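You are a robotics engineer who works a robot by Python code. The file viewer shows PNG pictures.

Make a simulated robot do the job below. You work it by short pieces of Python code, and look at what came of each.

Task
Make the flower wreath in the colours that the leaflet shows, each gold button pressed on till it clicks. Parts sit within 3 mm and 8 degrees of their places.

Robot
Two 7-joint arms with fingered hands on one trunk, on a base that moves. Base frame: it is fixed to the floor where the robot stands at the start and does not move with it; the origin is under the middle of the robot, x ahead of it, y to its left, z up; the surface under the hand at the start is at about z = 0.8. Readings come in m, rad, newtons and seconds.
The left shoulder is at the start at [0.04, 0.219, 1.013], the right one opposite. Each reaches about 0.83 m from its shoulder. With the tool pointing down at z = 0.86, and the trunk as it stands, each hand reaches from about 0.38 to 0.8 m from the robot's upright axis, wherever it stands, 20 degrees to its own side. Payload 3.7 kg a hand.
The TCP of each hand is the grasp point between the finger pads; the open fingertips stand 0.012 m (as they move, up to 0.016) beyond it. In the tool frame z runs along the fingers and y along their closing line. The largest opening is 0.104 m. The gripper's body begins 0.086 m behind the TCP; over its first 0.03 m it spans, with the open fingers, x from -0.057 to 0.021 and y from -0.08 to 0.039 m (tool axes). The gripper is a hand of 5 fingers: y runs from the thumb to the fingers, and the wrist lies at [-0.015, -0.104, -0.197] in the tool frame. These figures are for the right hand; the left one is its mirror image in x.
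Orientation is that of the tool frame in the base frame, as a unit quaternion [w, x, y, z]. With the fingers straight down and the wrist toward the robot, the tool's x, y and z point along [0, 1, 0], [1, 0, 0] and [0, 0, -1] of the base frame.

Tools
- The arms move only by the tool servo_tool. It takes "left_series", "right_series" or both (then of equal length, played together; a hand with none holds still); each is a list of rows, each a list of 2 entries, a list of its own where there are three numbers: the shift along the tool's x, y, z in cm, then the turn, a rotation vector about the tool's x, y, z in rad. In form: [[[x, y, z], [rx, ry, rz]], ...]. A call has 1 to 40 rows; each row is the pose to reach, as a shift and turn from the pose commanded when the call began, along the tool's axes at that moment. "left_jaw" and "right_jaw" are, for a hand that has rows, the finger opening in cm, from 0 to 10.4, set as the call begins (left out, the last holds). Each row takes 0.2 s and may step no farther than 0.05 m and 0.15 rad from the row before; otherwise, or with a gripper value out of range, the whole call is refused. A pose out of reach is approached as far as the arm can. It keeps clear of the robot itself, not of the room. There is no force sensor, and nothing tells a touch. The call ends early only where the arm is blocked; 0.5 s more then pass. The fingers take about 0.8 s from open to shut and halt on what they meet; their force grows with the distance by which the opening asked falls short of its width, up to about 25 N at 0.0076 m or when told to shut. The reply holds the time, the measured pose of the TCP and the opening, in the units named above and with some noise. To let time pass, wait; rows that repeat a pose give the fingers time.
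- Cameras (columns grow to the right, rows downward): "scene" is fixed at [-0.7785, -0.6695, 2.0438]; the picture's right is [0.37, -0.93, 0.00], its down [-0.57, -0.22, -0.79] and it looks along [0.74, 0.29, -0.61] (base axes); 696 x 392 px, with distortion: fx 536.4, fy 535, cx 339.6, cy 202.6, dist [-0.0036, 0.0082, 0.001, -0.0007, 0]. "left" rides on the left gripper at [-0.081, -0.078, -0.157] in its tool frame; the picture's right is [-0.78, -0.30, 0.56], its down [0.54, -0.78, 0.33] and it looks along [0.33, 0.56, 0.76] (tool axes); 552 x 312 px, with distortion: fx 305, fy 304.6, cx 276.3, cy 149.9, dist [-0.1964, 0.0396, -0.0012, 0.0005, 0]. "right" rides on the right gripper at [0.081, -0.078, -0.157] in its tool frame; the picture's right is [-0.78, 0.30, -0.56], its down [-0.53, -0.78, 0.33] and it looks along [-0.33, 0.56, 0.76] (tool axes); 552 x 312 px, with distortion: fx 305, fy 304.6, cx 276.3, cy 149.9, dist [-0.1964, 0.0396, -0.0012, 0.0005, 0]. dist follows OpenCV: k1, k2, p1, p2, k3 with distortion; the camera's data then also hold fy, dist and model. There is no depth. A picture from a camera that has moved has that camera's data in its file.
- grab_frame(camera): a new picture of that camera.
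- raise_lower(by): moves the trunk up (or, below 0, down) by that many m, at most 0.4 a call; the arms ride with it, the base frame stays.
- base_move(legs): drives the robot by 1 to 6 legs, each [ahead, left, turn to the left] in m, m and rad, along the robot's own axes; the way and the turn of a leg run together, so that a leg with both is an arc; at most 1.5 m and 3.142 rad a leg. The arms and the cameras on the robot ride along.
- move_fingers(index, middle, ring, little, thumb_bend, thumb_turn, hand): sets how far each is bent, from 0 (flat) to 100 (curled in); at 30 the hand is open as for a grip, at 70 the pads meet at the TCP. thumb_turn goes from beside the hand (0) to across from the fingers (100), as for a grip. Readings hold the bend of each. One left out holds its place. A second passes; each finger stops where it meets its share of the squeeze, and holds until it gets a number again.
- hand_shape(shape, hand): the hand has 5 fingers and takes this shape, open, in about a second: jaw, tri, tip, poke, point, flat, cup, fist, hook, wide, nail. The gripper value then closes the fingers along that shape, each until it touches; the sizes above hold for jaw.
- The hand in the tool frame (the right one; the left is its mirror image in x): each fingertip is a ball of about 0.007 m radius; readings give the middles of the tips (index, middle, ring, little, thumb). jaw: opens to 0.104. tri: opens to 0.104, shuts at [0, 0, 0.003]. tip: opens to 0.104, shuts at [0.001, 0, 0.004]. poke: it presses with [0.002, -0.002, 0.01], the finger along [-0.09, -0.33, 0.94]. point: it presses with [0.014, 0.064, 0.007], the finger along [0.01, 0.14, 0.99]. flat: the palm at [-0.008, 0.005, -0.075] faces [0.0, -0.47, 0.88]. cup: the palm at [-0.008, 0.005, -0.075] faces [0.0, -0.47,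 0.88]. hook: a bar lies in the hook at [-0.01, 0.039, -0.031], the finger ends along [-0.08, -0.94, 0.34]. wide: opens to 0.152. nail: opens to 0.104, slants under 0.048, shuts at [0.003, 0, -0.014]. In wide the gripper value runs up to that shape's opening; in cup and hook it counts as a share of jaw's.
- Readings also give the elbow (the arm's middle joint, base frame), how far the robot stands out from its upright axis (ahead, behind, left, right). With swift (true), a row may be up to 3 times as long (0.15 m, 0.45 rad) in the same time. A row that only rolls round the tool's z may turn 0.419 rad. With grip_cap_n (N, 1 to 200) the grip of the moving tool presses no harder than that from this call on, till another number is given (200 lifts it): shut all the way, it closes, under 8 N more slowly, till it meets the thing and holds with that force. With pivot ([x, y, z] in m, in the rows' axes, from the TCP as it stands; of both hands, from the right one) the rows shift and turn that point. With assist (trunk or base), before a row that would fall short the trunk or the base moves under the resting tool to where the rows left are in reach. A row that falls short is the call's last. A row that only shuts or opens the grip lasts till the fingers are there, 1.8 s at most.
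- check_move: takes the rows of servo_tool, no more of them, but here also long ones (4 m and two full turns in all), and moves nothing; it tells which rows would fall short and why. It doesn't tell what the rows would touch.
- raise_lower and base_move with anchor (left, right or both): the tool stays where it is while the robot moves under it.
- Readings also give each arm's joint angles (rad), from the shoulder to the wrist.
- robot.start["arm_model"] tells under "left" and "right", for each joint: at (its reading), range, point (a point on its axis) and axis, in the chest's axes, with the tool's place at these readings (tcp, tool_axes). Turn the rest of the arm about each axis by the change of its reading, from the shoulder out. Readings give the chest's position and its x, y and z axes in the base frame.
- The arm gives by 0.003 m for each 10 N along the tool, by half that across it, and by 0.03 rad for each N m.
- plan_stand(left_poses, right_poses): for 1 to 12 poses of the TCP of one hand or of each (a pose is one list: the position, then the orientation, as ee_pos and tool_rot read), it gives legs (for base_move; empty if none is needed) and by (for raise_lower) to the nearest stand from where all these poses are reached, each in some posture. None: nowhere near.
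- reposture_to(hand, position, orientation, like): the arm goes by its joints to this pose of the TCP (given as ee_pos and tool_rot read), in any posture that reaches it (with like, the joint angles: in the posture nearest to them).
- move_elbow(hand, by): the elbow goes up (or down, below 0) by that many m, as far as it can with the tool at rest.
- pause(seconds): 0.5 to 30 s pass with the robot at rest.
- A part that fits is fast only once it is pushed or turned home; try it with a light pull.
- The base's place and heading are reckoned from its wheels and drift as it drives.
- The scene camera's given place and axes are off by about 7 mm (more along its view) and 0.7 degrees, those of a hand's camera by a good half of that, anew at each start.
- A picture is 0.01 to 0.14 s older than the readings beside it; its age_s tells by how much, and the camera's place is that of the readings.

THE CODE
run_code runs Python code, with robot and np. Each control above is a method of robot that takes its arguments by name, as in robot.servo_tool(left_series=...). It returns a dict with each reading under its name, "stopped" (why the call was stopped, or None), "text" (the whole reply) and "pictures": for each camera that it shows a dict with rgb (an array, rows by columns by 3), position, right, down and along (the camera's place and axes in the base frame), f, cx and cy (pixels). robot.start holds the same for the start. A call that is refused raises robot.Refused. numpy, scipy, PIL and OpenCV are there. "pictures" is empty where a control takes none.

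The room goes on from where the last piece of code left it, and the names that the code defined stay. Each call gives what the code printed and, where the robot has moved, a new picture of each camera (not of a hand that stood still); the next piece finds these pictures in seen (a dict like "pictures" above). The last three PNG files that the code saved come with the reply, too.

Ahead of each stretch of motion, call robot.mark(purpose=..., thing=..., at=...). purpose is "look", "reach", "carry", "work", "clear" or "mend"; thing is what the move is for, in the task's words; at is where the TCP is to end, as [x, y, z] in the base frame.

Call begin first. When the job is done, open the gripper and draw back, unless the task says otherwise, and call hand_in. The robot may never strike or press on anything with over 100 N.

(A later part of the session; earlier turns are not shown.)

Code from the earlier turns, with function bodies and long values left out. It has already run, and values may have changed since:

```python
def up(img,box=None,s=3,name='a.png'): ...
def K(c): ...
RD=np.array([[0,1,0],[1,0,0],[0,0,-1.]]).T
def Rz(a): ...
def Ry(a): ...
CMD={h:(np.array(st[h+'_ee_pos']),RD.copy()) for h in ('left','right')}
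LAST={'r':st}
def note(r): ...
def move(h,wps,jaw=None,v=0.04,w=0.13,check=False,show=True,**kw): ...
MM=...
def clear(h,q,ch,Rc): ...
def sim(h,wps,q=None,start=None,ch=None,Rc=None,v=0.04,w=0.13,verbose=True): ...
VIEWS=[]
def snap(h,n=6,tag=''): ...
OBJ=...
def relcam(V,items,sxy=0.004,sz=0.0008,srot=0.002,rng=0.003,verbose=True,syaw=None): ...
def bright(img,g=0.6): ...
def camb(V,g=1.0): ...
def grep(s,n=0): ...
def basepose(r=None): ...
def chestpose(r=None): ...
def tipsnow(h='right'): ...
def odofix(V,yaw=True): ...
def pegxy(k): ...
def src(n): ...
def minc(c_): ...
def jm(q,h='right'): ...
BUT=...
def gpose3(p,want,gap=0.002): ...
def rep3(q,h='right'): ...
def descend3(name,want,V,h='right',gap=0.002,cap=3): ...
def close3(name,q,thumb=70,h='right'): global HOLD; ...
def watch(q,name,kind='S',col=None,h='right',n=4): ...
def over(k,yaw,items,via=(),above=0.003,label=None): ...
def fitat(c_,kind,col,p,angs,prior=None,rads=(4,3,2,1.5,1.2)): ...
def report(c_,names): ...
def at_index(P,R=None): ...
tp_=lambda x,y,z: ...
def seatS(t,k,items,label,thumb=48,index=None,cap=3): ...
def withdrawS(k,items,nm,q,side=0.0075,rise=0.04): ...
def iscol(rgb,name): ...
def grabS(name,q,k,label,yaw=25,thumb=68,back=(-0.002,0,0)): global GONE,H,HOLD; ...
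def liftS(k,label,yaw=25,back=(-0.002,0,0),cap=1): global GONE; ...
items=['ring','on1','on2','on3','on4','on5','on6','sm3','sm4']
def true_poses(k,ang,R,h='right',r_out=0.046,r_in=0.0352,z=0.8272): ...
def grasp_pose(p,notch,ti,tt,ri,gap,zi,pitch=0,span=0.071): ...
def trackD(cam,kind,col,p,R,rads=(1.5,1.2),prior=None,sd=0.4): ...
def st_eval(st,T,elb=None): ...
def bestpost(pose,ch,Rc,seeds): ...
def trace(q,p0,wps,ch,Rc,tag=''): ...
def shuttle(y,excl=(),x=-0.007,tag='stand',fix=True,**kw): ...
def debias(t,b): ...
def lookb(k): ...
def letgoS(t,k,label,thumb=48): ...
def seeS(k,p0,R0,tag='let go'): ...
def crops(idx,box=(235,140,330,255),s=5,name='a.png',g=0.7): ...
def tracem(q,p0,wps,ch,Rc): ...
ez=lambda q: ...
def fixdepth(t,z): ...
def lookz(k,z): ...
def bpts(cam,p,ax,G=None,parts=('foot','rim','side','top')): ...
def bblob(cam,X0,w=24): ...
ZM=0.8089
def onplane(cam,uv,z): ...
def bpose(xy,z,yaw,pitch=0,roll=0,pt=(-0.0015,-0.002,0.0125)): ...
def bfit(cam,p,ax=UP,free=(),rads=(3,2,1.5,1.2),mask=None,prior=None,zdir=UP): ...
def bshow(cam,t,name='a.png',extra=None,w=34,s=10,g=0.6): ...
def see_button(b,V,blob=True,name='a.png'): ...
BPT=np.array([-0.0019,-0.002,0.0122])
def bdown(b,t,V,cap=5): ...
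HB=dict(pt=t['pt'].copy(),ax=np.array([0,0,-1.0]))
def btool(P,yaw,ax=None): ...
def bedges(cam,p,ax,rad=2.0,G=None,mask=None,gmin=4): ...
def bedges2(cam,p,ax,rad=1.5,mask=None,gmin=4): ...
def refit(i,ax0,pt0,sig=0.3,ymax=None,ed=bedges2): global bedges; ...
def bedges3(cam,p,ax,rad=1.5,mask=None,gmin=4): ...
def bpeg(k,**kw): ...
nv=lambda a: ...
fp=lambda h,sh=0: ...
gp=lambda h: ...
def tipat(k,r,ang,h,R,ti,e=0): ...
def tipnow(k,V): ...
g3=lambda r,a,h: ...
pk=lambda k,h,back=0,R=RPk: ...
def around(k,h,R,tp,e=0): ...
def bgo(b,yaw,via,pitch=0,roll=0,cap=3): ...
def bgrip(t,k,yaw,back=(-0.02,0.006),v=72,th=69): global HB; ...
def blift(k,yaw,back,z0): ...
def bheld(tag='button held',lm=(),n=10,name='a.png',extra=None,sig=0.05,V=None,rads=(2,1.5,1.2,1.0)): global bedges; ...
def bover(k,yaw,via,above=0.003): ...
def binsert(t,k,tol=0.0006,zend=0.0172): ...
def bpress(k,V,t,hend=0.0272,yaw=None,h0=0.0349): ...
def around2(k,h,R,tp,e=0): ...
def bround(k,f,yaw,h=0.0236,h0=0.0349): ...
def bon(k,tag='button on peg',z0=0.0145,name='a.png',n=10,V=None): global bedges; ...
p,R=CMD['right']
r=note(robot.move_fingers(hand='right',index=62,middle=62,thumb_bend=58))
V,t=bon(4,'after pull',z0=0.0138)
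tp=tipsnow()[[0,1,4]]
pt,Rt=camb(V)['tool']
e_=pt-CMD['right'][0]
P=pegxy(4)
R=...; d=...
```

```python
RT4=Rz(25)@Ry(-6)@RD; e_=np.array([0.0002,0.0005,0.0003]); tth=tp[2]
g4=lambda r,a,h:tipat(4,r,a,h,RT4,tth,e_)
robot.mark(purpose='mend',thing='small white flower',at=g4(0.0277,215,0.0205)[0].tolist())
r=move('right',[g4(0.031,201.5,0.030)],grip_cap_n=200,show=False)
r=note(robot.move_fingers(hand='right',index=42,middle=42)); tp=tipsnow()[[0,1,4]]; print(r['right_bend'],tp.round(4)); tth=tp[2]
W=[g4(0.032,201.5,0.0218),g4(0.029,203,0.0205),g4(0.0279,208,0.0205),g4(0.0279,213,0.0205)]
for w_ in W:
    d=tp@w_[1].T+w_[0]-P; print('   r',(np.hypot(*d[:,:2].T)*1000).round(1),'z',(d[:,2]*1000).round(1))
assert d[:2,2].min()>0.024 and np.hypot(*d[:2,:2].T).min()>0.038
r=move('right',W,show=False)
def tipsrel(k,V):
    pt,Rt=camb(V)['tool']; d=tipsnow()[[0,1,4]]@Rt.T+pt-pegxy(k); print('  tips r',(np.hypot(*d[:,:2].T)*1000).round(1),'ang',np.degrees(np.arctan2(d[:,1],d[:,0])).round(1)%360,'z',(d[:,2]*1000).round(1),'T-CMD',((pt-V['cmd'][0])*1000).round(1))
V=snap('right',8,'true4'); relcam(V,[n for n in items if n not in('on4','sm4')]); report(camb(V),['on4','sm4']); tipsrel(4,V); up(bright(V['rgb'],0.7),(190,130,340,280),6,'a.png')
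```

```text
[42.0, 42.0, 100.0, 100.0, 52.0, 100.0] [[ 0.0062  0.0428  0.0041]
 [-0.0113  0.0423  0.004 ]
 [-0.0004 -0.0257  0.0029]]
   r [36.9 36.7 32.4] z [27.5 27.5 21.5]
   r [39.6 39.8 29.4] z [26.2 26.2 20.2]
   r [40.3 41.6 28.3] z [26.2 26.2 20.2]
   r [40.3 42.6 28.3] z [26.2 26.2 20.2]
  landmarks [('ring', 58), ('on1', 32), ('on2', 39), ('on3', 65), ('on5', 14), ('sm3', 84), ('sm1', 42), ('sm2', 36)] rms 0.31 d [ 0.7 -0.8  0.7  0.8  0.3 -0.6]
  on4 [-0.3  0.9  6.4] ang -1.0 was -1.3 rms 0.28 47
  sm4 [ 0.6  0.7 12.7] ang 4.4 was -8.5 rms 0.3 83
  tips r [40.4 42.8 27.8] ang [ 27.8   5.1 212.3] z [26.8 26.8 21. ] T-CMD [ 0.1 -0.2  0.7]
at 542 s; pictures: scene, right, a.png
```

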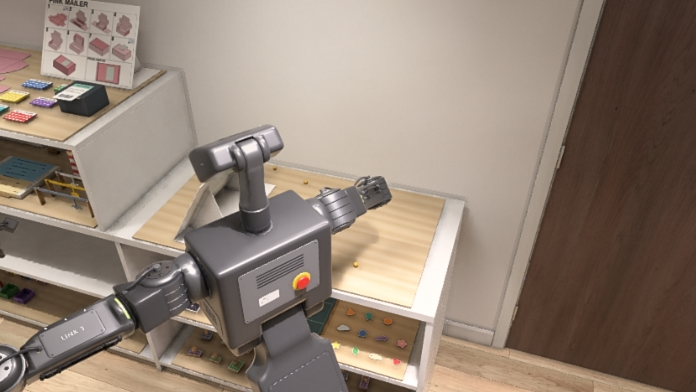

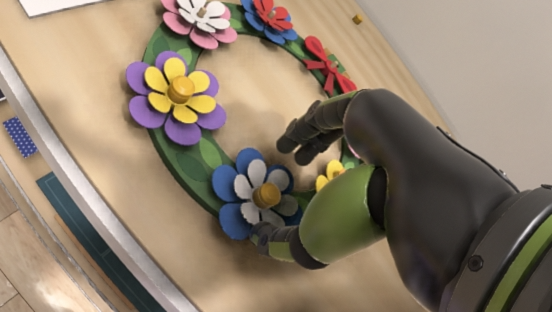

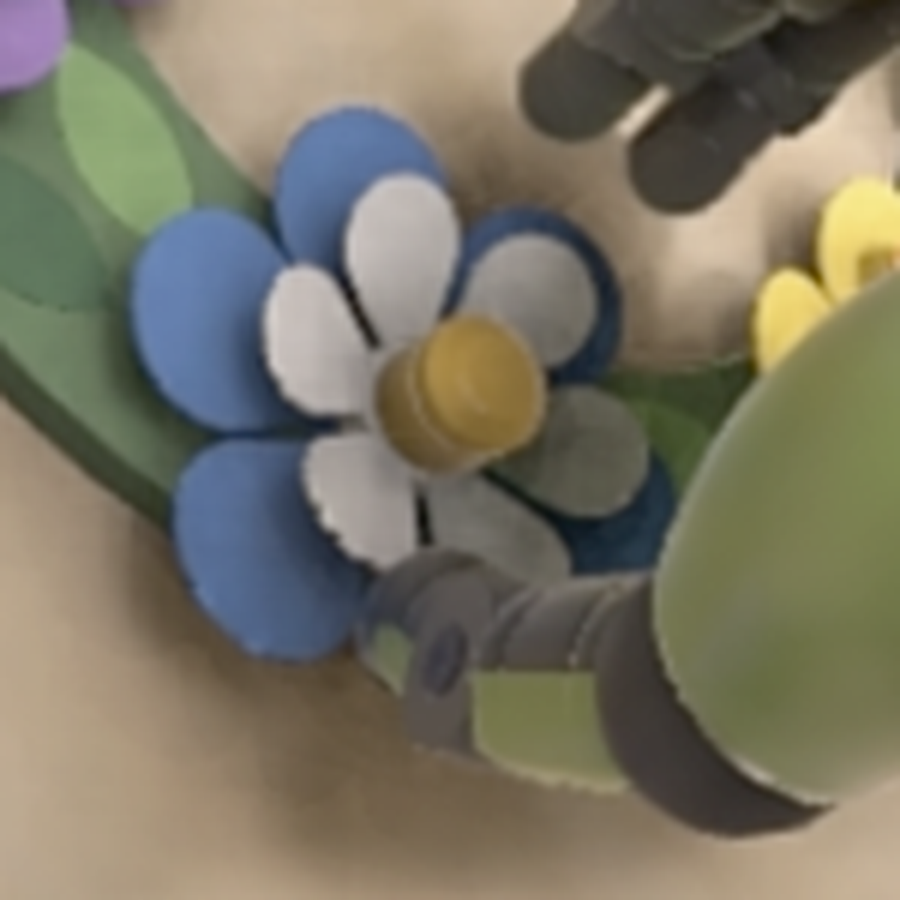

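```python
OBJ['sm4'][2][3]=np.radians(4.4); OBJ['on4'][2][3]=np.radians(-1.0)
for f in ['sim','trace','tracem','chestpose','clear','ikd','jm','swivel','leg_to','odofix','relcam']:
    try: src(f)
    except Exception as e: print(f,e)
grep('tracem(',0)
```

```text
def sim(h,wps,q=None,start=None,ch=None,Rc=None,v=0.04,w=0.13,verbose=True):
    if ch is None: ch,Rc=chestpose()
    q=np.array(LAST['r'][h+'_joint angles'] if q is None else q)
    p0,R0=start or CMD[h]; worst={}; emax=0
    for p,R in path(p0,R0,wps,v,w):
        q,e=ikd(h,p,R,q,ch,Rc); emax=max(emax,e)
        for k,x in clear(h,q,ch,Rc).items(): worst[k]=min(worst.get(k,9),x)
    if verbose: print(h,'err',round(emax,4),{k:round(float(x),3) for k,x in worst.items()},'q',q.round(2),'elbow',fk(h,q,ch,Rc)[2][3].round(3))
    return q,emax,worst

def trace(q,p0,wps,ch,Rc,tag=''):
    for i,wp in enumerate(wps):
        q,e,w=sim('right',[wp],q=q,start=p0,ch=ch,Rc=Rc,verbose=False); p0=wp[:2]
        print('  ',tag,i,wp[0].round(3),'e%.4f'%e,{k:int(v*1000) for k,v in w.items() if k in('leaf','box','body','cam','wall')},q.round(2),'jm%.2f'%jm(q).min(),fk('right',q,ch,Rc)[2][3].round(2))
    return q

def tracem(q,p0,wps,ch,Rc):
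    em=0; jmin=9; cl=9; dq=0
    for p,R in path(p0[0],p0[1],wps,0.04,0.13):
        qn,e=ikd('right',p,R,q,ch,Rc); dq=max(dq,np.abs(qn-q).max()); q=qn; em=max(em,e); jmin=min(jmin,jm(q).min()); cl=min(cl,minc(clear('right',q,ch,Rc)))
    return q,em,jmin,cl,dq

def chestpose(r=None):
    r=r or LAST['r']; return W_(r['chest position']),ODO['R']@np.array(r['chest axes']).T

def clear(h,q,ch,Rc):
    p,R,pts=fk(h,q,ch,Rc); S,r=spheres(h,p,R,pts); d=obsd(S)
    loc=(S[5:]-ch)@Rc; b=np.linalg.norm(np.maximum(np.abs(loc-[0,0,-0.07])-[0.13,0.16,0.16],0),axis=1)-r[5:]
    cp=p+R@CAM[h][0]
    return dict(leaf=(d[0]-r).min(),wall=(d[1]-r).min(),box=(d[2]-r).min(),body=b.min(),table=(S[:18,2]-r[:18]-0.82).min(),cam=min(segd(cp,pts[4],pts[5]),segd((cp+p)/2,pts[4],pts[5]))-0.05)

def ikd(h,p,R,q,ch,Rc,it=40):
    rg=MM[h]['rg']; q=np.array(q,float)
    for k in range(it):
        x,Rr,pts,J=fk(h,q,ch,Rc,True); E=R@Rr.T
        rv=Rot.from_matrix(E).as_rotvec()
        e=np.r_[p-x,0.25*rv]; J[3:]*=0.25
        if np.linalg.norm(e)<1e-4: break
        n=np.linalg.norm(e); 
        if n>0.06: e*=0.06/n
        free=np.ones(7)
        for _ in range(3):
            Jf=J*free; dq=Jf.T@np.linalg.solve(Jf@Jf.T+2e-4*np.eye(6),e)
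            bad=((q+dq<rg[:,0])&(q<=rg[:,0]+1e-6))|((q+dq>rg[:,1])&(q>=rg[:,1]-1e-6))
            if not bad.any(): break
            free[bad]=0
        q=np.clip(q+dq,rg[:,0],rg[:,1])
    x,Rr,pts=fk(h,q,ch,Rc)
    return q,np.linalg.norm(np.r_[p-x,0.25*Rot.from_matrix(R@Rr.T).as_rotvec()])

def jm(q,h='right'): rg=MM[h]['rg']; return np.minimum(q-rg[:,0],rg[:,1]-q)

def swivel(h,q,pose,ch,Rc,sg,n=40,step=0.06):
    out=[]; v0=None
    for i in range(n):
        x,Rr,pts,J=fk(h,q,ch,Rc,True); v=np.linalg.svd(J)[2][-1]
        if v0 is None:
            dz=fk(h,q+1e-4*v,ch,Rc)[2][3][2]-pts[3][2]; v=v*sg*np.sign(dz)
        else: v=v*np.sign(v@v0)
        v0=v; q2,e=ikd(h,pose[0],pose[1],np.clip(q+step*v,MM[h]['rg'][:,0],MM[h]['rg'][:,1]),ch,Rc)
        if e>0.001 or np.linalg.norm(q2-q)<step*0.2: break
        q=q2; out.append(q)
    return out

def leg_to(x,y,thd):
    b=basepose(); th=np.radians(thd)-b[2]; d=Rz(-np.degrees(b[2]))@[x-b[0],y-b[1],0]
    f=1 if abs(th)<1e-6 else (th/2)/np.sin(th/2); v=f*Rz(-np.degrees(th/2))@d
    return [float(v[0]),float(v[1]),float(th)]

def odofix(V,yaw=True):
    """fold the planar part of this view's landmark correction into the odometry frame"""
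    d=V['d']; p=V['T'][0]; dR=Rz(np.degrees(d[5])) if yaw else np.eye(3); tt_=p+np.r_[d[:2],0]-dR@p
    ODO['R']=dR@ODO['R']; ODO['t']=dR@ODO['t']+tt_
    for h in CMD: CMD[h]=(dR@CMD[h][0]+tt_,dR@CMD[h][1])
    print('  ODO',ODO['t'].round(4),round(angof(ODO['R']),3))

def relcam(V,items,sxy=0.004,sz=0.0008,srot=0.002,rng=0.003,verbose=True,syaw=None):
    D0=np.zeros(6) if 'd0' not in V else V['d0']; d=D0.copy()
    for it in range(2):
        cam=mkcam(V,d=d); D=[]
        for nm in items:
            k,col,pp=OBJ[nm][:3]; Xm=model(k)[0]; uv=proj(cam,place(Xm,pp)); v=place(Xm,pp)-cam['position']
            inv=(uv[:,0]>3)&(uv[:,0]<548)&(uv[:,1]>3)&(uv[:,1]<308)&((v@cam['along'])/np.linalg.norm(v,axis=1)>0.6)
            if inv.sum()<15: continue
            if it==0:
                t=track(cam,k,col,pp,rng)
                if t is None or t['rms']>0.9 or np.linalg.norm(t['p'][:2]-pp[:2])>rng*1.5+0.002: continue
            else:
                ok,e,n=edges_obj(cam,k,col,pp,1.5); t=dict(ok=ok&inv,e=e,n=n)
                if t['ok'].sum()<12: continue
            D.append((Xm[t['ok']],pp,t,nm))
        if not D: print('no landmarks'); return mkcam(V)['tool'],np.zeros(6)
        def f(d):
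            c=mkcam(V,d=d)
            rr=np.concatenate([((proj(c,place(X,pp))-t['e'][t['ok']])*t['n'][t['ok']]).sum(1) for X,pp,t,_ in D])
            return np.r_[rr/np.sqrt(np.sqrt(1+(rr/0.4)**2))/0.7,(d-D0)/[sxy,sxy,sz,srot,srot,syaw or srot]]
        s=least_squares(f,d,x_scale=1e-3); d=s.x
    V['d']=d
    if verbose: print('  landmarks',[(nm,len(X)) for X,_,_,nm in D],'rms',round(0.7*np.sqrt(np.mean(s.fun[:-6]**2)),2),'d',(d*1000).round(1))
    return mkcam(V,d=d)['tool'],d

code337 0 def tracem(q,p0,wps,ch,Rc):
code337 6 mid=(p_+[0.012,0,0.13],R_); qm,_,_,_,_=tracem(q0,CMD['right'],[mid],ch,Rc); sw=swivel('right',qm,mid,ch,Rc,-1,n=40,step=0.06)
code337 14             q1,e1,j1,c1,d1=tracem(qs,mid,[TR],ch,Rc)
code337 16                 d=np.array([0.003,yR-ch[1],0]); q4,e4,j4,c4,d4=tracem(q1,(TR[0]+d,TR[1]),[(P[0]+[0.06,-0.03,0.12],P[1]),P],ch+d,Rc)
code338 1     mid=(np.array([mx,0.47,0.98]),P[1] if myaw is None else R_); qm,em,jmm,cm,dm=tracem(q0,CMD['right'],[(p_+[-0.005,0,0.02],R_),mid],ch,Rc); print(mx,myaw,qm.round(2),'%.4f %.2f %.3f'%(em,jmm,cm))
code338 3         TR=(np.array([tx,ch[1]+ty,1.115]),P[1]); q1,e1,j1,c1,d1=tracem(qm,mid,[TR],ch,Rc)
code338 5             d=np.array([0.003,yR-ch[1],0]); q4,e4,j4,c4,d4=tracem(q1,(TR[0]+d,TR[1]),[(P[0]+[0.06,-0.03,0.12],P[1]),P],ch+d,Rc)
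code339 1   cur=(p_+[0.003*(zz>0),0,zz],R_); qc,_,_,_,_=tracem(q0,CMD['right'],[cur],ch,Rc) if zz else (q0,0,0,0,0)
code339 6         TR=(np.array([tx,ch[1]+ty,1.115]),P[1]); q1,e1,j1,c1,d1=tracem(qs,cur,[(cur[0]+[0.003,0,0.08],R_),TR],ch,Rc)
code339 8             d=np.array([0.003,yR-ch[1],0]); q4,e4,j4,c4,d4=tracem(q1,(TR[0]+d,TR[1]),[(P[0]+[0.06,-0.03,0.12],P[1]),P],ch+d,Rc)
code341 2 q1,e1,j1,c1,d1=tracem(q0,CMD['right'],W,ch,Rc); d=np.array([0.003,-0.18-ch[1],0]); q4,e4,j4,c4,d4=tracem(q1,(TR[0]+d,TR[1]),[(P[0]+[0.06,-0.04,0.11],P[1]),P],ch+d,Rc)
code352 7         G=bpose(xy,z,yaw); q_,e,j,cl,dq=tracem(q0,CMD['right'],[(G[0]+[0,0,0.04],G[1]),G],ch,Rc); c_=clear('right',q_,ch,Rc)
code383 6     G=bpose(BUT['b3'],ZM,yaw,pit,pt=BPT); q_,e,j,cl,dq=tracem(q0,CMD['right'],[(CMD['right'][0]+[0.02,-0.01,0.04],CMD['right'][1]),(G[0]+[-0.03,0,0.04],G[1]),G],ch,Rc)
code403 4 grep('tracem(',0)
at 542 s; pictures: none, as the robot has not moved
```

```python
ch,Rc=chestpose(); q0=np.array(LAST['r']['right_joint angles']); print(ch,q0,basepose())
p_,R_=CMD['right']; cur=(p_+[0.03,0,0.06],Rz(20)@RD); qc,*_=tracem(q0,CMD['right'],[cur],ch,Rc)
T={'b1':(BUT['b1'],ZM),'P5':(pegxy(5)[:2],0.831),'b4':(BUT['b4'],ZM),'P6':(pegxy(6)[:2],0.831),'b5':(BUT['b5'],ZM),'P0':(pegxy(0)[:2],0.831),'b6':(BUT['b6'],ZM),'P1':(pegxy(1)[:2],0.831),'P2':(pegxy(2)[:2],0.831)}
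for y in (0.0,0.1,0.2):
    d=np.array([0.005,y-basepose()[1],0]); print('stand',y)
    for nm,(xy,z) in T.items():
        out=[]
        for yaw in (-45,-30,-15,0,15,30,45):
            G=bpose(xy,z,yaw,0,pt=BPT); st=(cur[0]+d,cur[1])
            q_,e,j,cl,dq=tracem(qc,st,[(G[0]+[-0.01,0,0.06],G[1]),G],ch+d,Rc); c_=minc(clear('right',q_,ch+d,Rc))
            if e<0.002: out.append('%d:j%.2f c%d'%(yaw,jm(q_).min(),c_*1000))
        print('  ',nm,' | '.join(out))
```

```text
[-0.01513708 -0.18388098  1.2177    ] [ 0.787  0.988 -1.527  2.332  0.147 -1.73   1.958] [-0.0123 -0.1863  1.016 ]
stand 0.0
   b1 
   P5 
   b4 -30:j0.58 c59 | -15:j0.76 c59 | 0:j0.84 c59 | 15:j0.85 c59 | 30:j0.78 c59 | 45:j0.63 c59
   P6 -45:j0.41 c59 | -30:j0.35 c59 | -15:j0.30 c59 | 0:j0.29 c59 | 15:j0.30 c59 | 30:j0.35 c59 | 45:j0.42 c59
   b5 
   P0 -45:j0.29 c59 | -30:j0.43 c59 | -15:j0.51 c59 | 0:j0.47 c59 | 15:j0.47 c59 | 30:j0.49 c59 | 45:j0.55 c59
   b6 
   P1 -45:j0.14 c0 | -30:j0.20 c18 | -15:j0.35 c27 | 0:j0.48 c41 | 15:j0.45 c59 | 30:j0.45 c59 | 45:j0.48 c59
   P2 -45:j0.08 c-16 | -30:j0.14 c2 | -15:j0.15 c10 | 0:j0.26 c24 | 15:j0.27 c44 | 30:j0.24 c59 | 45:j0.25 c59
stand 0.1
   b1 
   P5 
   b4 -45:j0.72 c40 | -30:j0.89 c59 | -15:j0.98 c59 | 0:j1.01 c59 | 15:j0.98 c59 | 30:j0.89 c59 | 45:j0.64 c59
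   P6 -45:j0.35 c59 | -30:j0.31 c59 | -15:j0.30 c59 | 0:j0.31 c59 | 15:j0.36 c59 | 30:j0.43 c59 | 45:j0.45 c59
   b5 
   P0 -45:j0.51 c59 | -30:j0.45 c59 | -15:j0.41 c59 | 0:j0.40 c59 | 15:j0.42 c59 | 30:j0.48 c59 | 45:j0.55 c59
   b6 -15:j0.41 c-48 | 0:j0.62 c-48 | 15:j0.70 c-60 | 30:j0.69 c-44 | 45:j0.58 c-27
   P1 -45:j0.25 c0 | -30:j0.38 c18 | -15:j0.35 c27 | 0:j0.32 c41 | 15:j0.31 c59 | 30:j0.34 c59 | 45:j0.39 c59
   P2 -45:j0.08 c-16 | -30:j0.14 c2 | -15:j0.16 c10
stand 0.2
   b1 
   P5 
   b4 -45:j0.87 c40 | -30:j0.99 c59 | -15:j1.04 c59 | 0:j1.03 c59 | 15:j0.97 c59 | 30:j0.41 c59 | 45:j0.01 c58
   P6 
   b5 -15:j0.26 c-55 | 0:j0.43 c-31 | 15:j0.40 c-10 | 30:j0.10 c-13
   P0 -45:j0.47 c59 | -30:j0.43 c59 | -15:j0.42 c59 | 0:j0.44 c59 | 15:j0.50 c59 | 30:j0.50 c59 | 45:j0.50 c59
   b6 -45:j0.54 c-46 | -30:j0.76 c-47 | -15:j0.91 c-45 | 0:j1.01 c-48 | 15:j1.03 c-60 | 30:j0.99 c-44 | 45:j0.88 c-27
   P1 -45:j0.36 c0 | -30:j0.30 c18 | -15:j0.27 c27 | 0:j0.26 c41 | 15:j0.29 c59 | 30:j0.35 c59 | 45:j0.42 c59
   P2
at 542 s; pictures: none, as the robot has not moved
```

```python
print(MM['right']['rg'].round(2).tolist())
b=basepose()
for x,y in ((-0.012,-0.186),(-0.05,-0.186),(-0.08,-0.186),(-0.11,-0.186),(-0.09,-0.14),(-0.11,-0.10),(-0.05,-0.28)):
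    d=np.array([x-b[0],y-b[1],0]); print('stand',x,y)
    for nm in ('b1','P5'):
        xy,z=T[nm]; out=[]
        for yaw in (-30,-15,0,15,30,45):
            G=bpose(xy,z,yaw,0,pt=BPT); st=(cur[0]+d,cur[1])
            q_,e,j,cl,dq=tracem(qc,st,[(G[0]+[-0.01,0,0.06],G[1]),G],ch+d,Rc); c_=minc(clear('right',q_,ch+d,Rc))
            if e<0.002: out.append('%d:j%.2f(%d) c%d'%(yaw,jm(q_).min(),jm(q_).argmin()+1,c_*1000))
        print('  ',nm,' | '.join(out))
```

```text
[[-1.15, 2.97], [-0.4, 2.57], [-2.57, 2.57], [0.03, 2.51], [-2.86, 2.86], [-2.01, 2.01], [-3.0, 3.0]]
stand -0.012 -0.186
   b1 
   P5 -30:j0.14(6) c59 | -15:j0.15(6) c59 | 0:j0.30(4) c59 | 15:j0.25(4) c59 | 30:j0.24(4) c59 | 45:j0.25(4) c59
stand -0.05 -0.186
   b1 -30:j0.18(4) c59
   P5 -30:j0.14(6) c59 | -15:j0.26(6) c59 | 0:j0.38(4) c59 | 15:j0.34(4) c59 | 30:j0.33(4) c59 | 45:j0.36(4) c59
stand -0.08 -0.186
   b1 -30:j0.26(4) c59 | -15:j0.23(4) c59 | 0:j0.22(4) c59 | 15:j0.24(4) c59 | 30:j0.29(4) c59 | 45:j0.36(4) c59
   P5 -30:j0.18(6) c59 | -15:j0.33(6) c59 | 0:j0.46(4) c59 | 15:j0.42(4) c59 | 30:j0.42(4) c59 | 45:j0.45(4) c59
stand -0.11 -0.186
   b1 -30:j0.35(4) c59 | -15:j0.31(4) c59 | 0:j0.31(4) c59 | 15:j0.33(4) c59 | 30:j0.38(4) c59 | 45:j0.45(4) c59
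   P5 -30:j0.25(6) c59 | -15:j0.40(6) c59 | 0:j0.54(4) c59 | 15:j0.51(4) c59 | 30:j0.51(4) c59 | 45:j0.54(4) c59
stand -0.09 -0.14
   b1 -30:j0.27(4) c59 | -15:j0.25(4) c59 | 0:j0.26(4) c59 | 15:j0.30(4) c59 | 30:j0.36(4) c59 | 45:j0.40(3) c59
   P5 -30:j0.28(6) c59 | -15:j0.43(6) c59 | 0:j0.40(4) c59 | 15:j0.37(4) c59 | 30:j0.39(4) c59 | 45:j0.43(4) c59
stand -0.11 -0.1
   b1 -30:j0.33(4) c59 | -15:j0.32(4) c59 | 0:j0.35(4) c59 | 15:j0.40(4) c59 | 30:j0.40(3) c59 | 45:j0.34(3) c59
   P5 -30:j0.40(6) c59 | -15:j0.43(4) c59 | 0:j0.40(4) c59 | 15:j0.39(4) c59 | 30:j0.41(4) c59 | 45:j0.47(4) c59
stand -0.05 -0.28
   b1 -30:j0.25(6) c59 | -15:j0.25(4) c59 | 0:j0.21(4) c59 | 15:j0.20(4) c59 | 30:j0.21(4) c59 | 45:j0.25(4) c59
   P5 -30:j0.14(6) c59 | -15:j0.19(6) c59 | 0:j0.34(6) c59 | 15:j0.53(6) c59 | 30:j0.54(4) c59 | 45:j0.54(4) c59
at 542 s; pictures: none, as the robot has not moved
```

```python
R10=Rz(12)@RD; up4=(pegxy(4)+[0.02,-0.012,0.075],R10)
robot.mark(purpose='clear',thing='small white flower',at=up4[0].tolist())
r=move('right',[g4(0.032,212,0.022),g4(0.033,212,0.036),up4],show=False)
r=note(robot.move_fingers(hand='right',index=62,middle=62,thumb_bend=57)); print(r['right_bend'],tipsnow()[[0,1,4]].round(4).tolist())
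V,t=bon(4,'after true',z0=0.0138); report(camb(V),['on4','sm4','on3','sm3','on5','sm5']); V,t=bon(3,V=V,z0=0.0138,name='b.png')
```

```text
[62.0, 61.0, 100.0, 100.0, 57.0, 100.0] [[0.0061, 0.0178, 0.0041], [-0.0112, 0.0171, 0.0041], [-0.0007, -0.0266, 0.0031]]
  button on 4 [ 0.14  0.2  13.21] rms 0.3 47 tips r [37.8 45.  18.6] z [71.  71.1 72. ] tool-CMD [1.7 0.5 0.2]
  on4 [-0.3  0.6  6.5] ang -0.8 was -1.0 rms 0.37 67
  sm4 [ 0.5  0.4 12.7] ang 4.5 was 4.4 rms 0.18 95
  on3 [ 0.2 -0.   6.7] ang 1.7 was 1.6 rms 0.32 68
  sm3 [-0.1  0.4 12.6] ang 4.1 was 3.5 rms 0.22 103
  on5 [-0.1  0.3  6.3] ang 2.1 was 2.0 rms 0.25 20
  sm5 [ 0.7  0.3 12.4] ang 4.2 was 3.7 rms 0.27 68
  button on 3 [ 0.09  0.37 13.29] rms 0.24 45 tips r [101.7 118.5 108.9] z [71.  71.1 72. ] tool-CMD [1.7 0.5 0.2]
at 545 s; pictures: scene, right, a.png, b.png
```

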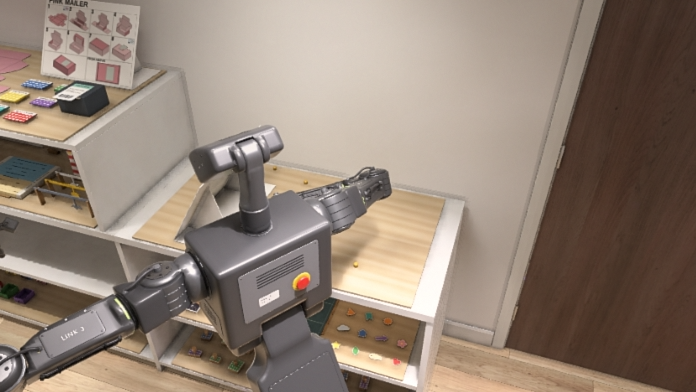

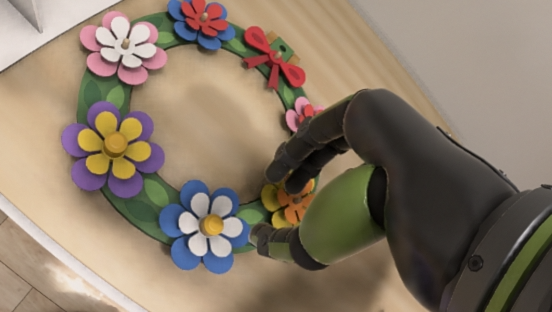

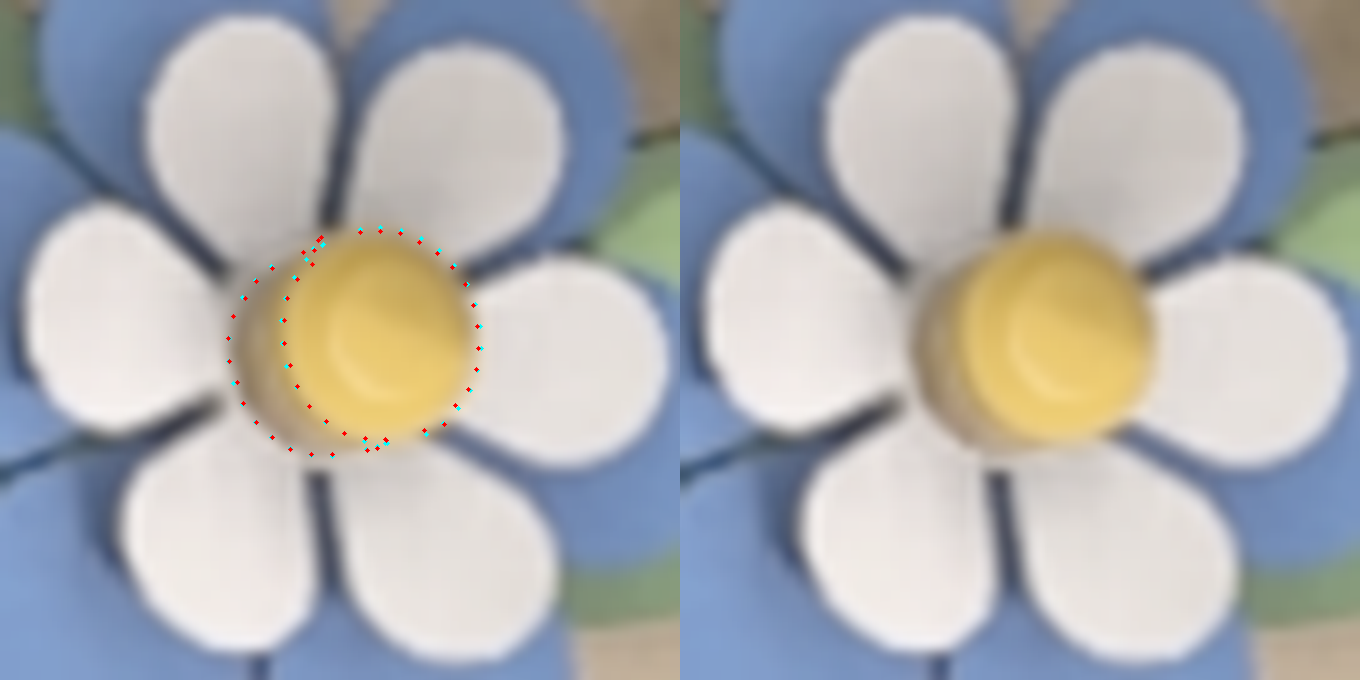

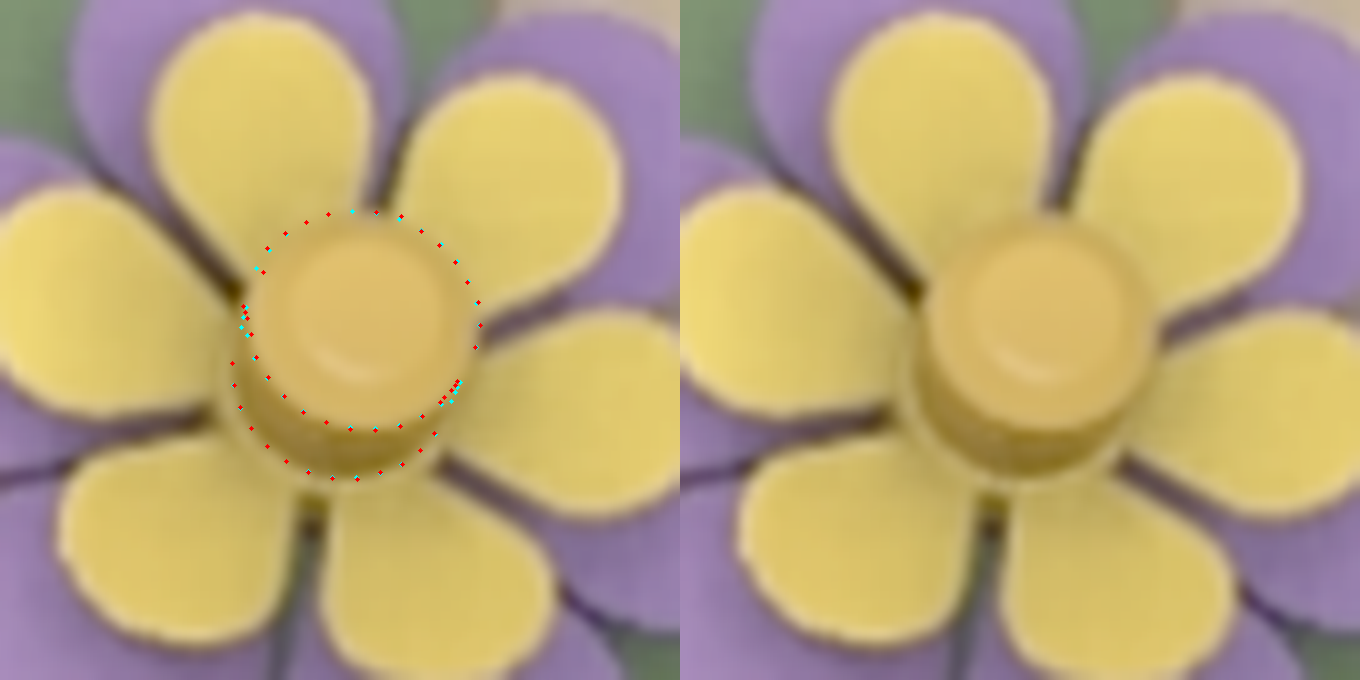

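```python
OBJ['sm4'][2][3]=np.radians(4.5); OBJ['on4'][2][3]=np.radians(-0.9); OBJ['sm3'][2][3]=np.radians(4.1); OBJ['sm5'][2][3]=np.radians(4.0)
robot.mark(purpose='reach',thing='gold button',at=bpose(BUT['b1'],ZM,12,0,pt=BPT)[0].tolist())
V=shuttle(-0.125,x=-0.11,tag='stand b1',anchor='right'); relcam(V,items,sxy=0.02,syaw=0.01,rng=0.02); print(basepose())
```

```text
t 547.4 stopped None base [-0.1179, -0.1288, 1.011] chest [-0.116, -0.1252, 1.2161]
  right [ 0.40403677 -0.01958996  0.8929    ] err mm [-0.9  1.4  0.2] rot err [-0.004 -0.002 -0.004] w 0.0287 elbow [0.3819, -0.3261, 1.1733] q [0.831, 1.415, -1.297, 2.295, 0.534, -1.449, 1.843]
right rebase n 9 res 0.0005 vs CMD [0.2 0.3 0.1] [-0.0043 -0.0018 -0.0032] vs measured [ 1.1 -1.1 -0.1] [-0.0002  0.0001  0.0006]
  landmarks [('ring', 82), ('on1', 41), ('on2', 67), ('on3', 67), ('on4', 71), ('on5', 20), ('on6', 25), ('sm3', 102), ('sm4', 95), ('sm6', 22), ('sm1', 49), ('sm2', 112), ('sm5', 72)] rms 0.3 d [ 2.5 -0.6  0.6 -1.3 -0.6  3. ]
[-0.1179 -0.1288  1.011 ]
at 547 s; pictures: scene, left
```

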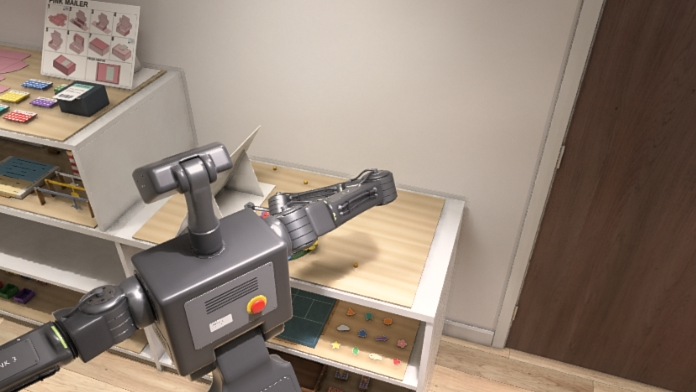

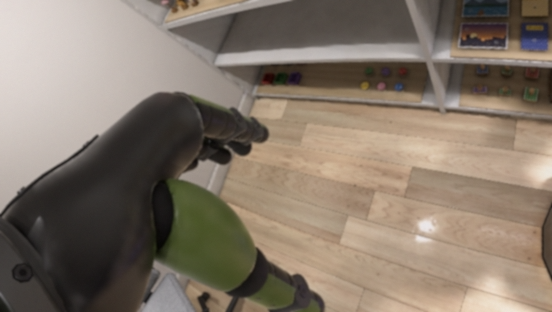

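```python
odofix(V,yaw=False)
V,t=bgo('b1',12,[],cap=5)
```

```text
ODO [0.0061 0.0034 0.    ] -0.234
right err 0.0001 {'leaf': 0.212, 'wall': 0.428, 'box': 0.61, 'body': 0.151, 'table': 0.104, 'cam': 0.059} q [ 0.68  1.9  -1.86  2.17 -0.16 -0.72  2.32] elbow [ 0.323 -0.418  1.279]
t 550.0 stopped None base [-0.1177, -0.1289, 1.011] chest [-0.1158, -0.1269, 1.2158]
  right [ 0.43570059 -0.24657954  0.8432    ] err mm [1.6 1.1 0.1] rot err [ 0.     0.    -0.001] w 0.0287 elbow [0.3084, -0.4278, 1.2952] q [0.689, 1.969, -1.813, 2.222, -0.087, -0.71, 2.248]
  tips [[0.0061, 0.0178, 0.0042], [-0.0114, 0.0181, 0.0042], [0.0003, -0.0264, 0.0032]]
   b1 [ 0.4335 -0.2497  0.8089] moved [0.  0.3] rms 0.44 44 in tool [-2.5 -2.3 34. ] free z -0.6 T-CMD [ 1.2  1.  -0.2]
   b1 [ 0.4335 -0.2493  0.8089] moved [-0.   0.4] rms 0.32 43 in tool [-0.6 -1.5 13. ] free z 0.2 T-CMD [0.9 0.  0.6]
at 551 s; pictures: scene, right, a.png
```

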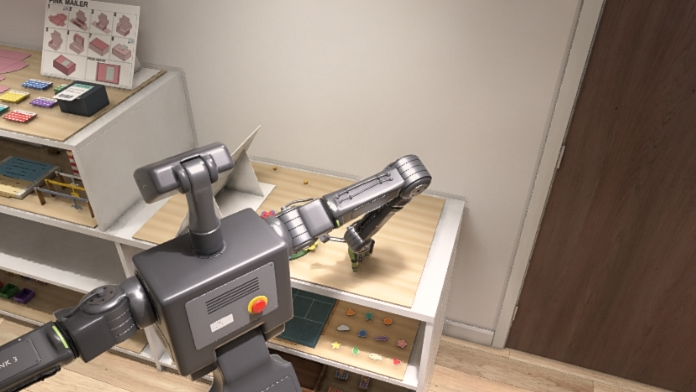

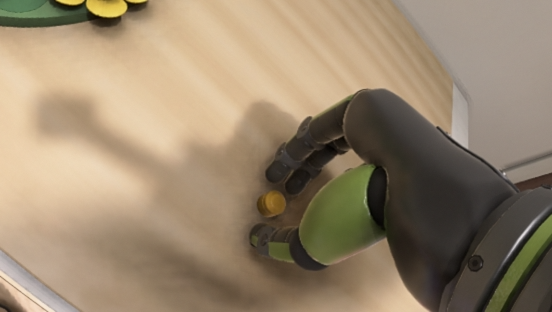

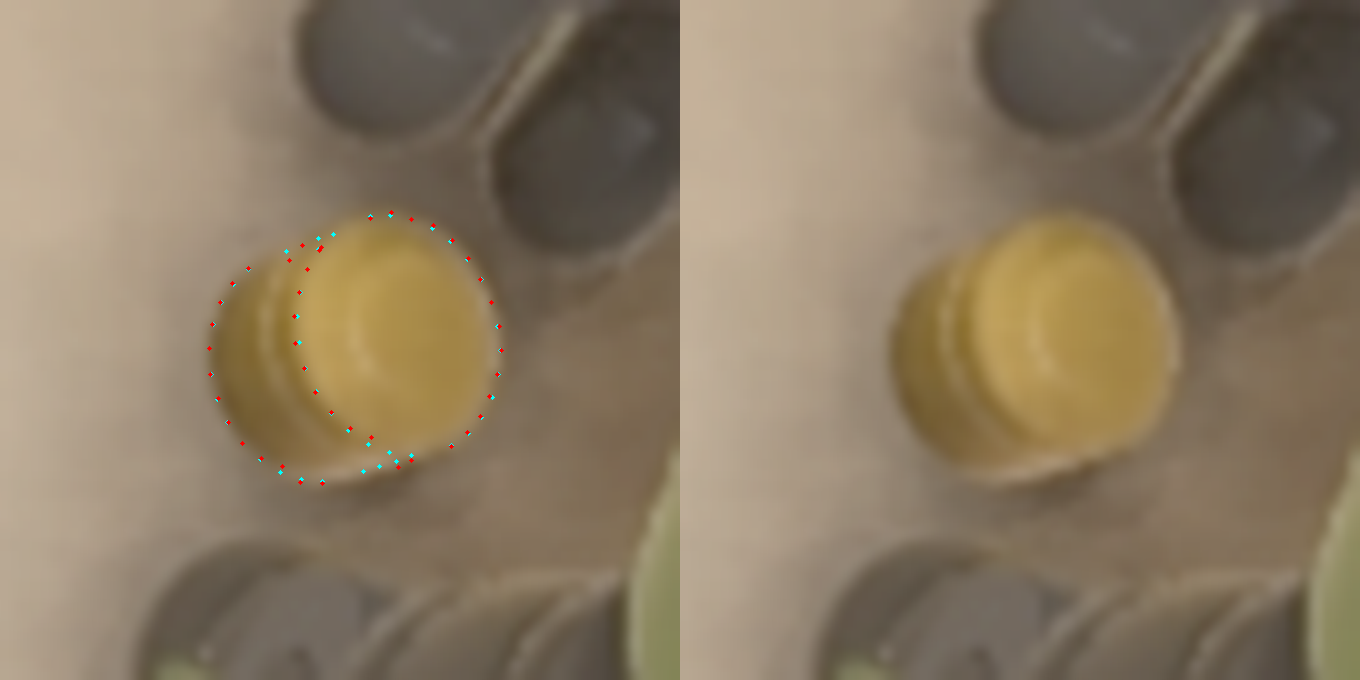

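```python
print(BPT)
V,t=bgrip(t,5,15,back=(0.002,0.02))
```

```text
[-0.0019 -0.002   0.0122]
  in tool [ 0.08 -3.04 12.91] axis [-0.106  0.039 -0.994] world [ 0.062 -0.095] rms 0.64 21 | tips r [ 9.4  9.7 19. ] h [10.3 13.9  7.2] [69.0, 70.0, 100.0, 100.0, 67.0, 100.0] t 552.4
    [[0.0061, 0.0035, 0.0022], [-0.01, 0.002, 0.0002], [-0.0017, -0.0217, 0.0052]]
  in tool [ 0.5  -3.01 12.99] axis [-0.131  0.034 -0.991] world [ 0.059 -0.121] rms 0.49 17 | tips r [ 8.  10.7 20. ] h [10.3 13.4  7.4] [72.0, 72.0, 100.0, 100.0, 69.0, 100.0] t 554.9
    [[0.0053, 0.0023, 0.0022], [-0.0109, 0.0018, 0.0012], [-0.0015, -0.0227, 0.0052]]
at 555 s; pictures: scene, right, b.png, a.png
```

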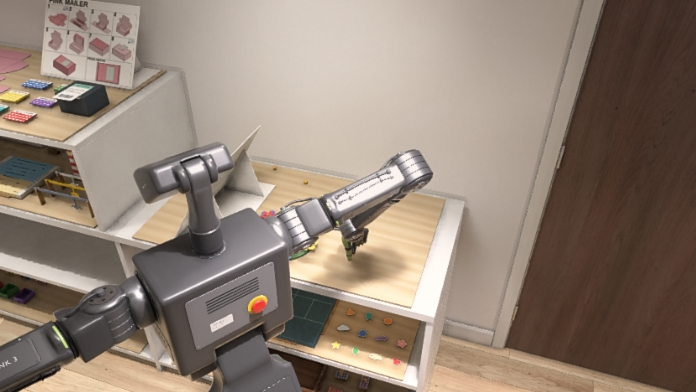

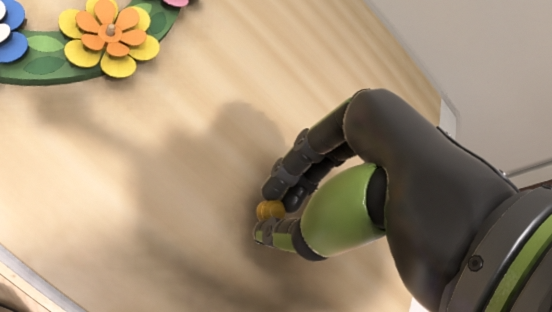

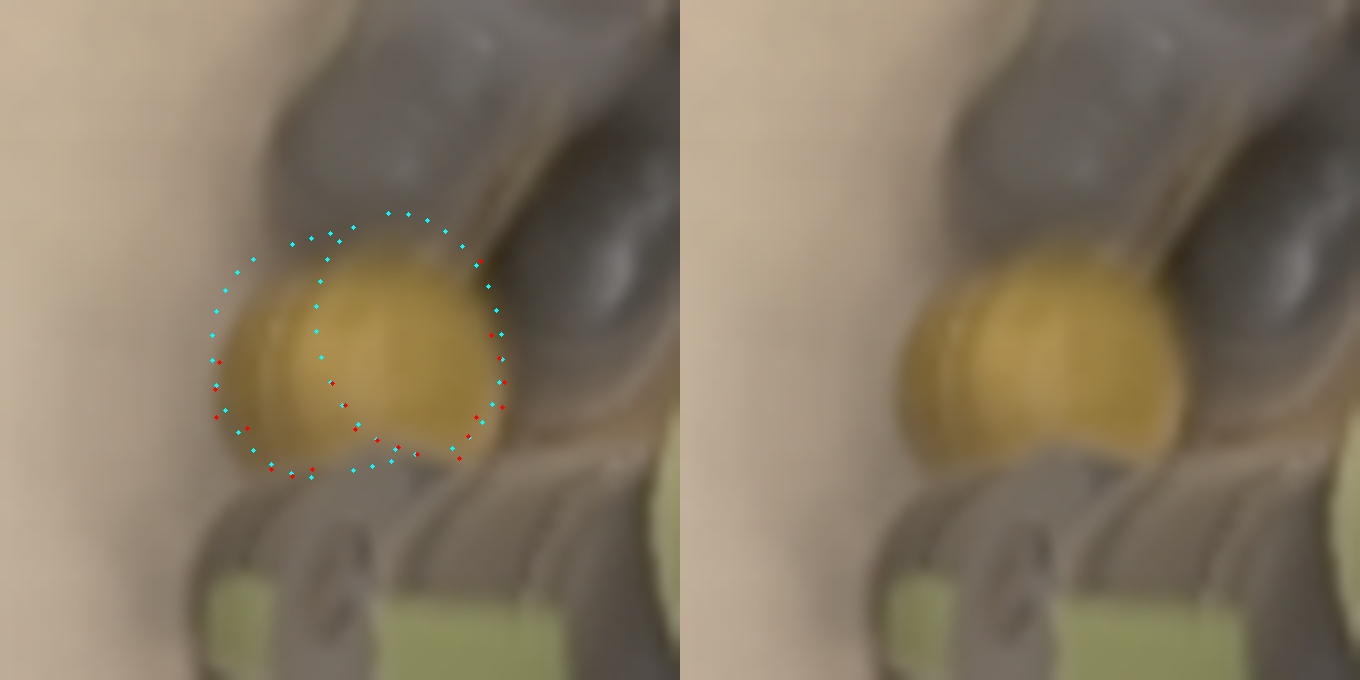

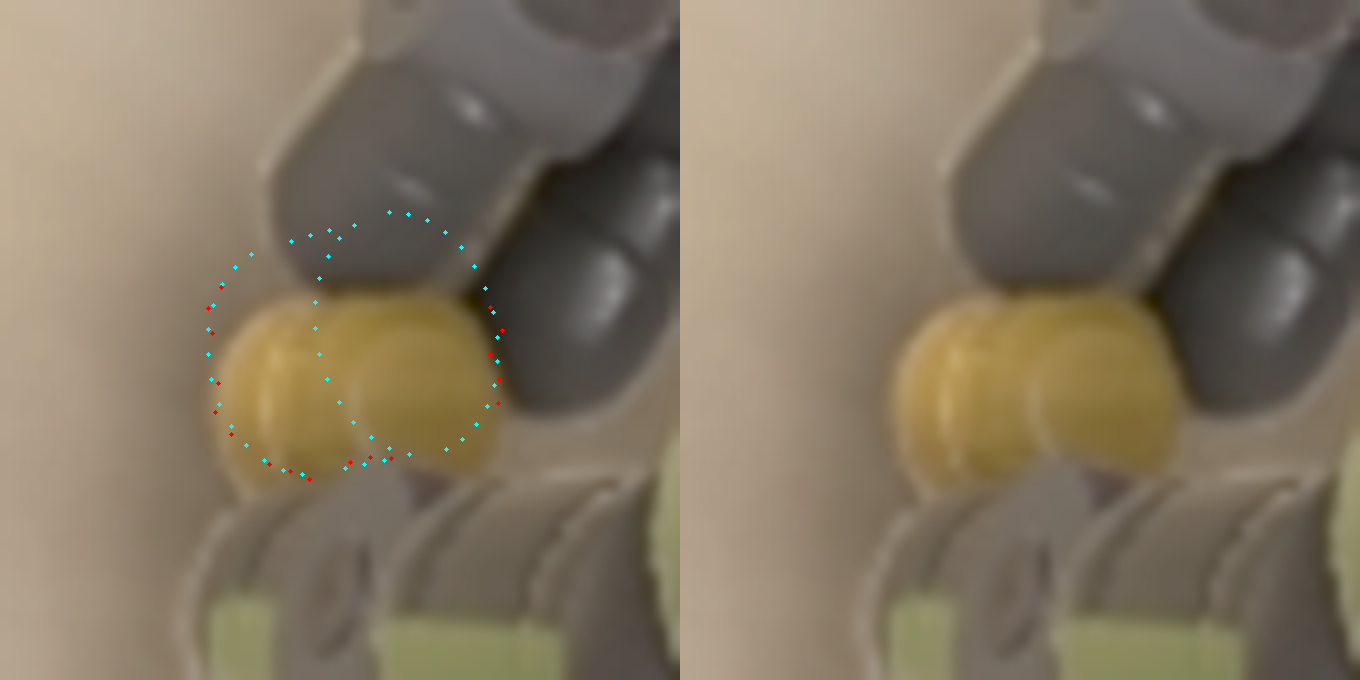

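```python
for i,v in enumerate(VIEWS[-45:]):
    if 'tips' in v and v['tag'] in ('button held','grip','button at 3','button at 4'): print(v['id'],v['tag'],v['r']['right_bend'],v['tips'].round(4).tolist())
for y0 in (-0.006,-0.008,-0.010):
    HB.update(pt=np.array([-0.001,y0,0.0125]),ax=np.array([0,0,-1.0]))
    _,t=bheld(V=V,rads=(2.5,2,1.5,1.2,1.0),sig=0.1,name='a.png' if y0==-0.008 else None)
```

```text
350 button at 3 [64.0, 64.0, 100.0, 100.0, 68.0, 100.0] [[0.0074, 0.0131, 0.0047], [-0.0104, 0.0127, 0.006], [0.0005, -0.0102, 0.0028]]
351 button at 3 [64.0, 64.0, 100.0, 100.0, 68.0, 100.0] [[0.0072, 0.0124, 0.0047], [-0.0111, 0.0128, 0.0056], [0.0, -0.0107, 0.0031]]
352 button at 3 [64.0, 64.0, 100.0, 100.0, 68.0, 100.0] [[0.0071, 0.0135, 0.0041], [-0.0107, 0.013, 0.006], [0.0004, -0.0105, 0.0026]]
353 button at 3 [64.0, 64.0, 100.0, 100.0, 68.0, 100.0] [[0.0073, 0.0124, 0.0052], [-0.0111, 0.0128, 0.0061], [-0.0005, -0.0098, 0.0026]]
373 grip [64.0, 67.0, 100.0, 100.0, 64.0, 100.0] [[0.0073, 0.0132, 0.0042], [-0.0109, 0.01, 0.0032], [-0.0013, -0.0205, 0.0042]]
374 grip [67.0, 69.0, 100.0, 100.0, 68.0, 100.0] [[0.0062, 0.0102, 0.0042], [-0.0109, 0.009, 0.0032], [-0.001, -0.0145, 0.0042]]
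375 button held [68.0, 69.0, 100.0, 100.0, 68.0, 100.0] [[0.0071, 0.0092, 0.0042], [-0.0109, 0.009, 0.0032], [-0.002, -0.0144, 0.0042]]
376 button at 4 [68.0, 69.0, 100.0, 100.0, 68.0, 100.0] [[0.0073, 0.0094, 0.0049], [-0.0114, 0.0094, 0.004], [-0.0022, -0.015, 0.005]]
377 button at 4 [68.0, 69.0, 100.0, 100.0, 68.0, 100.0] [[0.0078, 0.0096, 0.004], [-0.011, 0.0097, 0.003], [-0.0017, -0.0148, 0.004]]
378 button at 4 [68.0, 69.0, 100.0, 100.0, 68.0, 100.0] [[0.0069, 0.0092, 0.0039], [-0.011, 0.0097, 0.003], [-0.0017, -0.0148, 0.004]]
379 button at 4 [68.0, 69.0, 100.0, 100.0, 68.0, 100.0] [[0.0069, 0.0092, 0.0039], [-0.0106, 0.0087, 0.0029], [-0.0017, -0.0148, 0.004]]
392 grip [69.0, 70.0, 100.0, 100.0, 67.0, 100.0] [[0.0061, 0.0035, 0.0022], [-0.01, 0.002, 0.0002], [-0.0017, -0.0217, 0.0052]]
393 button held [72.0, 72.0, 100.0, 100.0, 69.0, 100.0] [[0.0053, 0.0023, 0.0022], [-0.0109, 0.0018, 0.0012], [-0.0015, -0.0227, 0.0052]]
  in tool [-2.06 -6.2  12.43] axis [ 0.075 -0.11  -0.991] world [-0.124  0.051] rms 0.32 17 | tips r [11.7 13.3 15.6] h [9.8 9.6 9.1] [72.0, 72.0, 100.0, 100.0, 69.0, 100.0] t 554.9
  in tool [-2.07 -6.18 12.42] axis [ 0.077 -0.116 -0.99 ] world [-0.131  0.052] rms 0.32 17 | tips r [11.7 13.4 15.6] h [9.8 9.5 9.2] [72.0, 72.0, 100.0, 100.0, 69.0, 100.0] t 554.9
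  in tool [-2.03 -6.21 12.43] axis [ 0.051 -0.125 -0.991] world [-0.134  0.024] rms 0.25 16 | tips r [11.9 13.3 15.5] h [9.5 9.7 9.3] [72.0, 72.0, 100.0, 100.0, 69.0, 100.0] t 554.9
at 555 s; pictures: a.png
```

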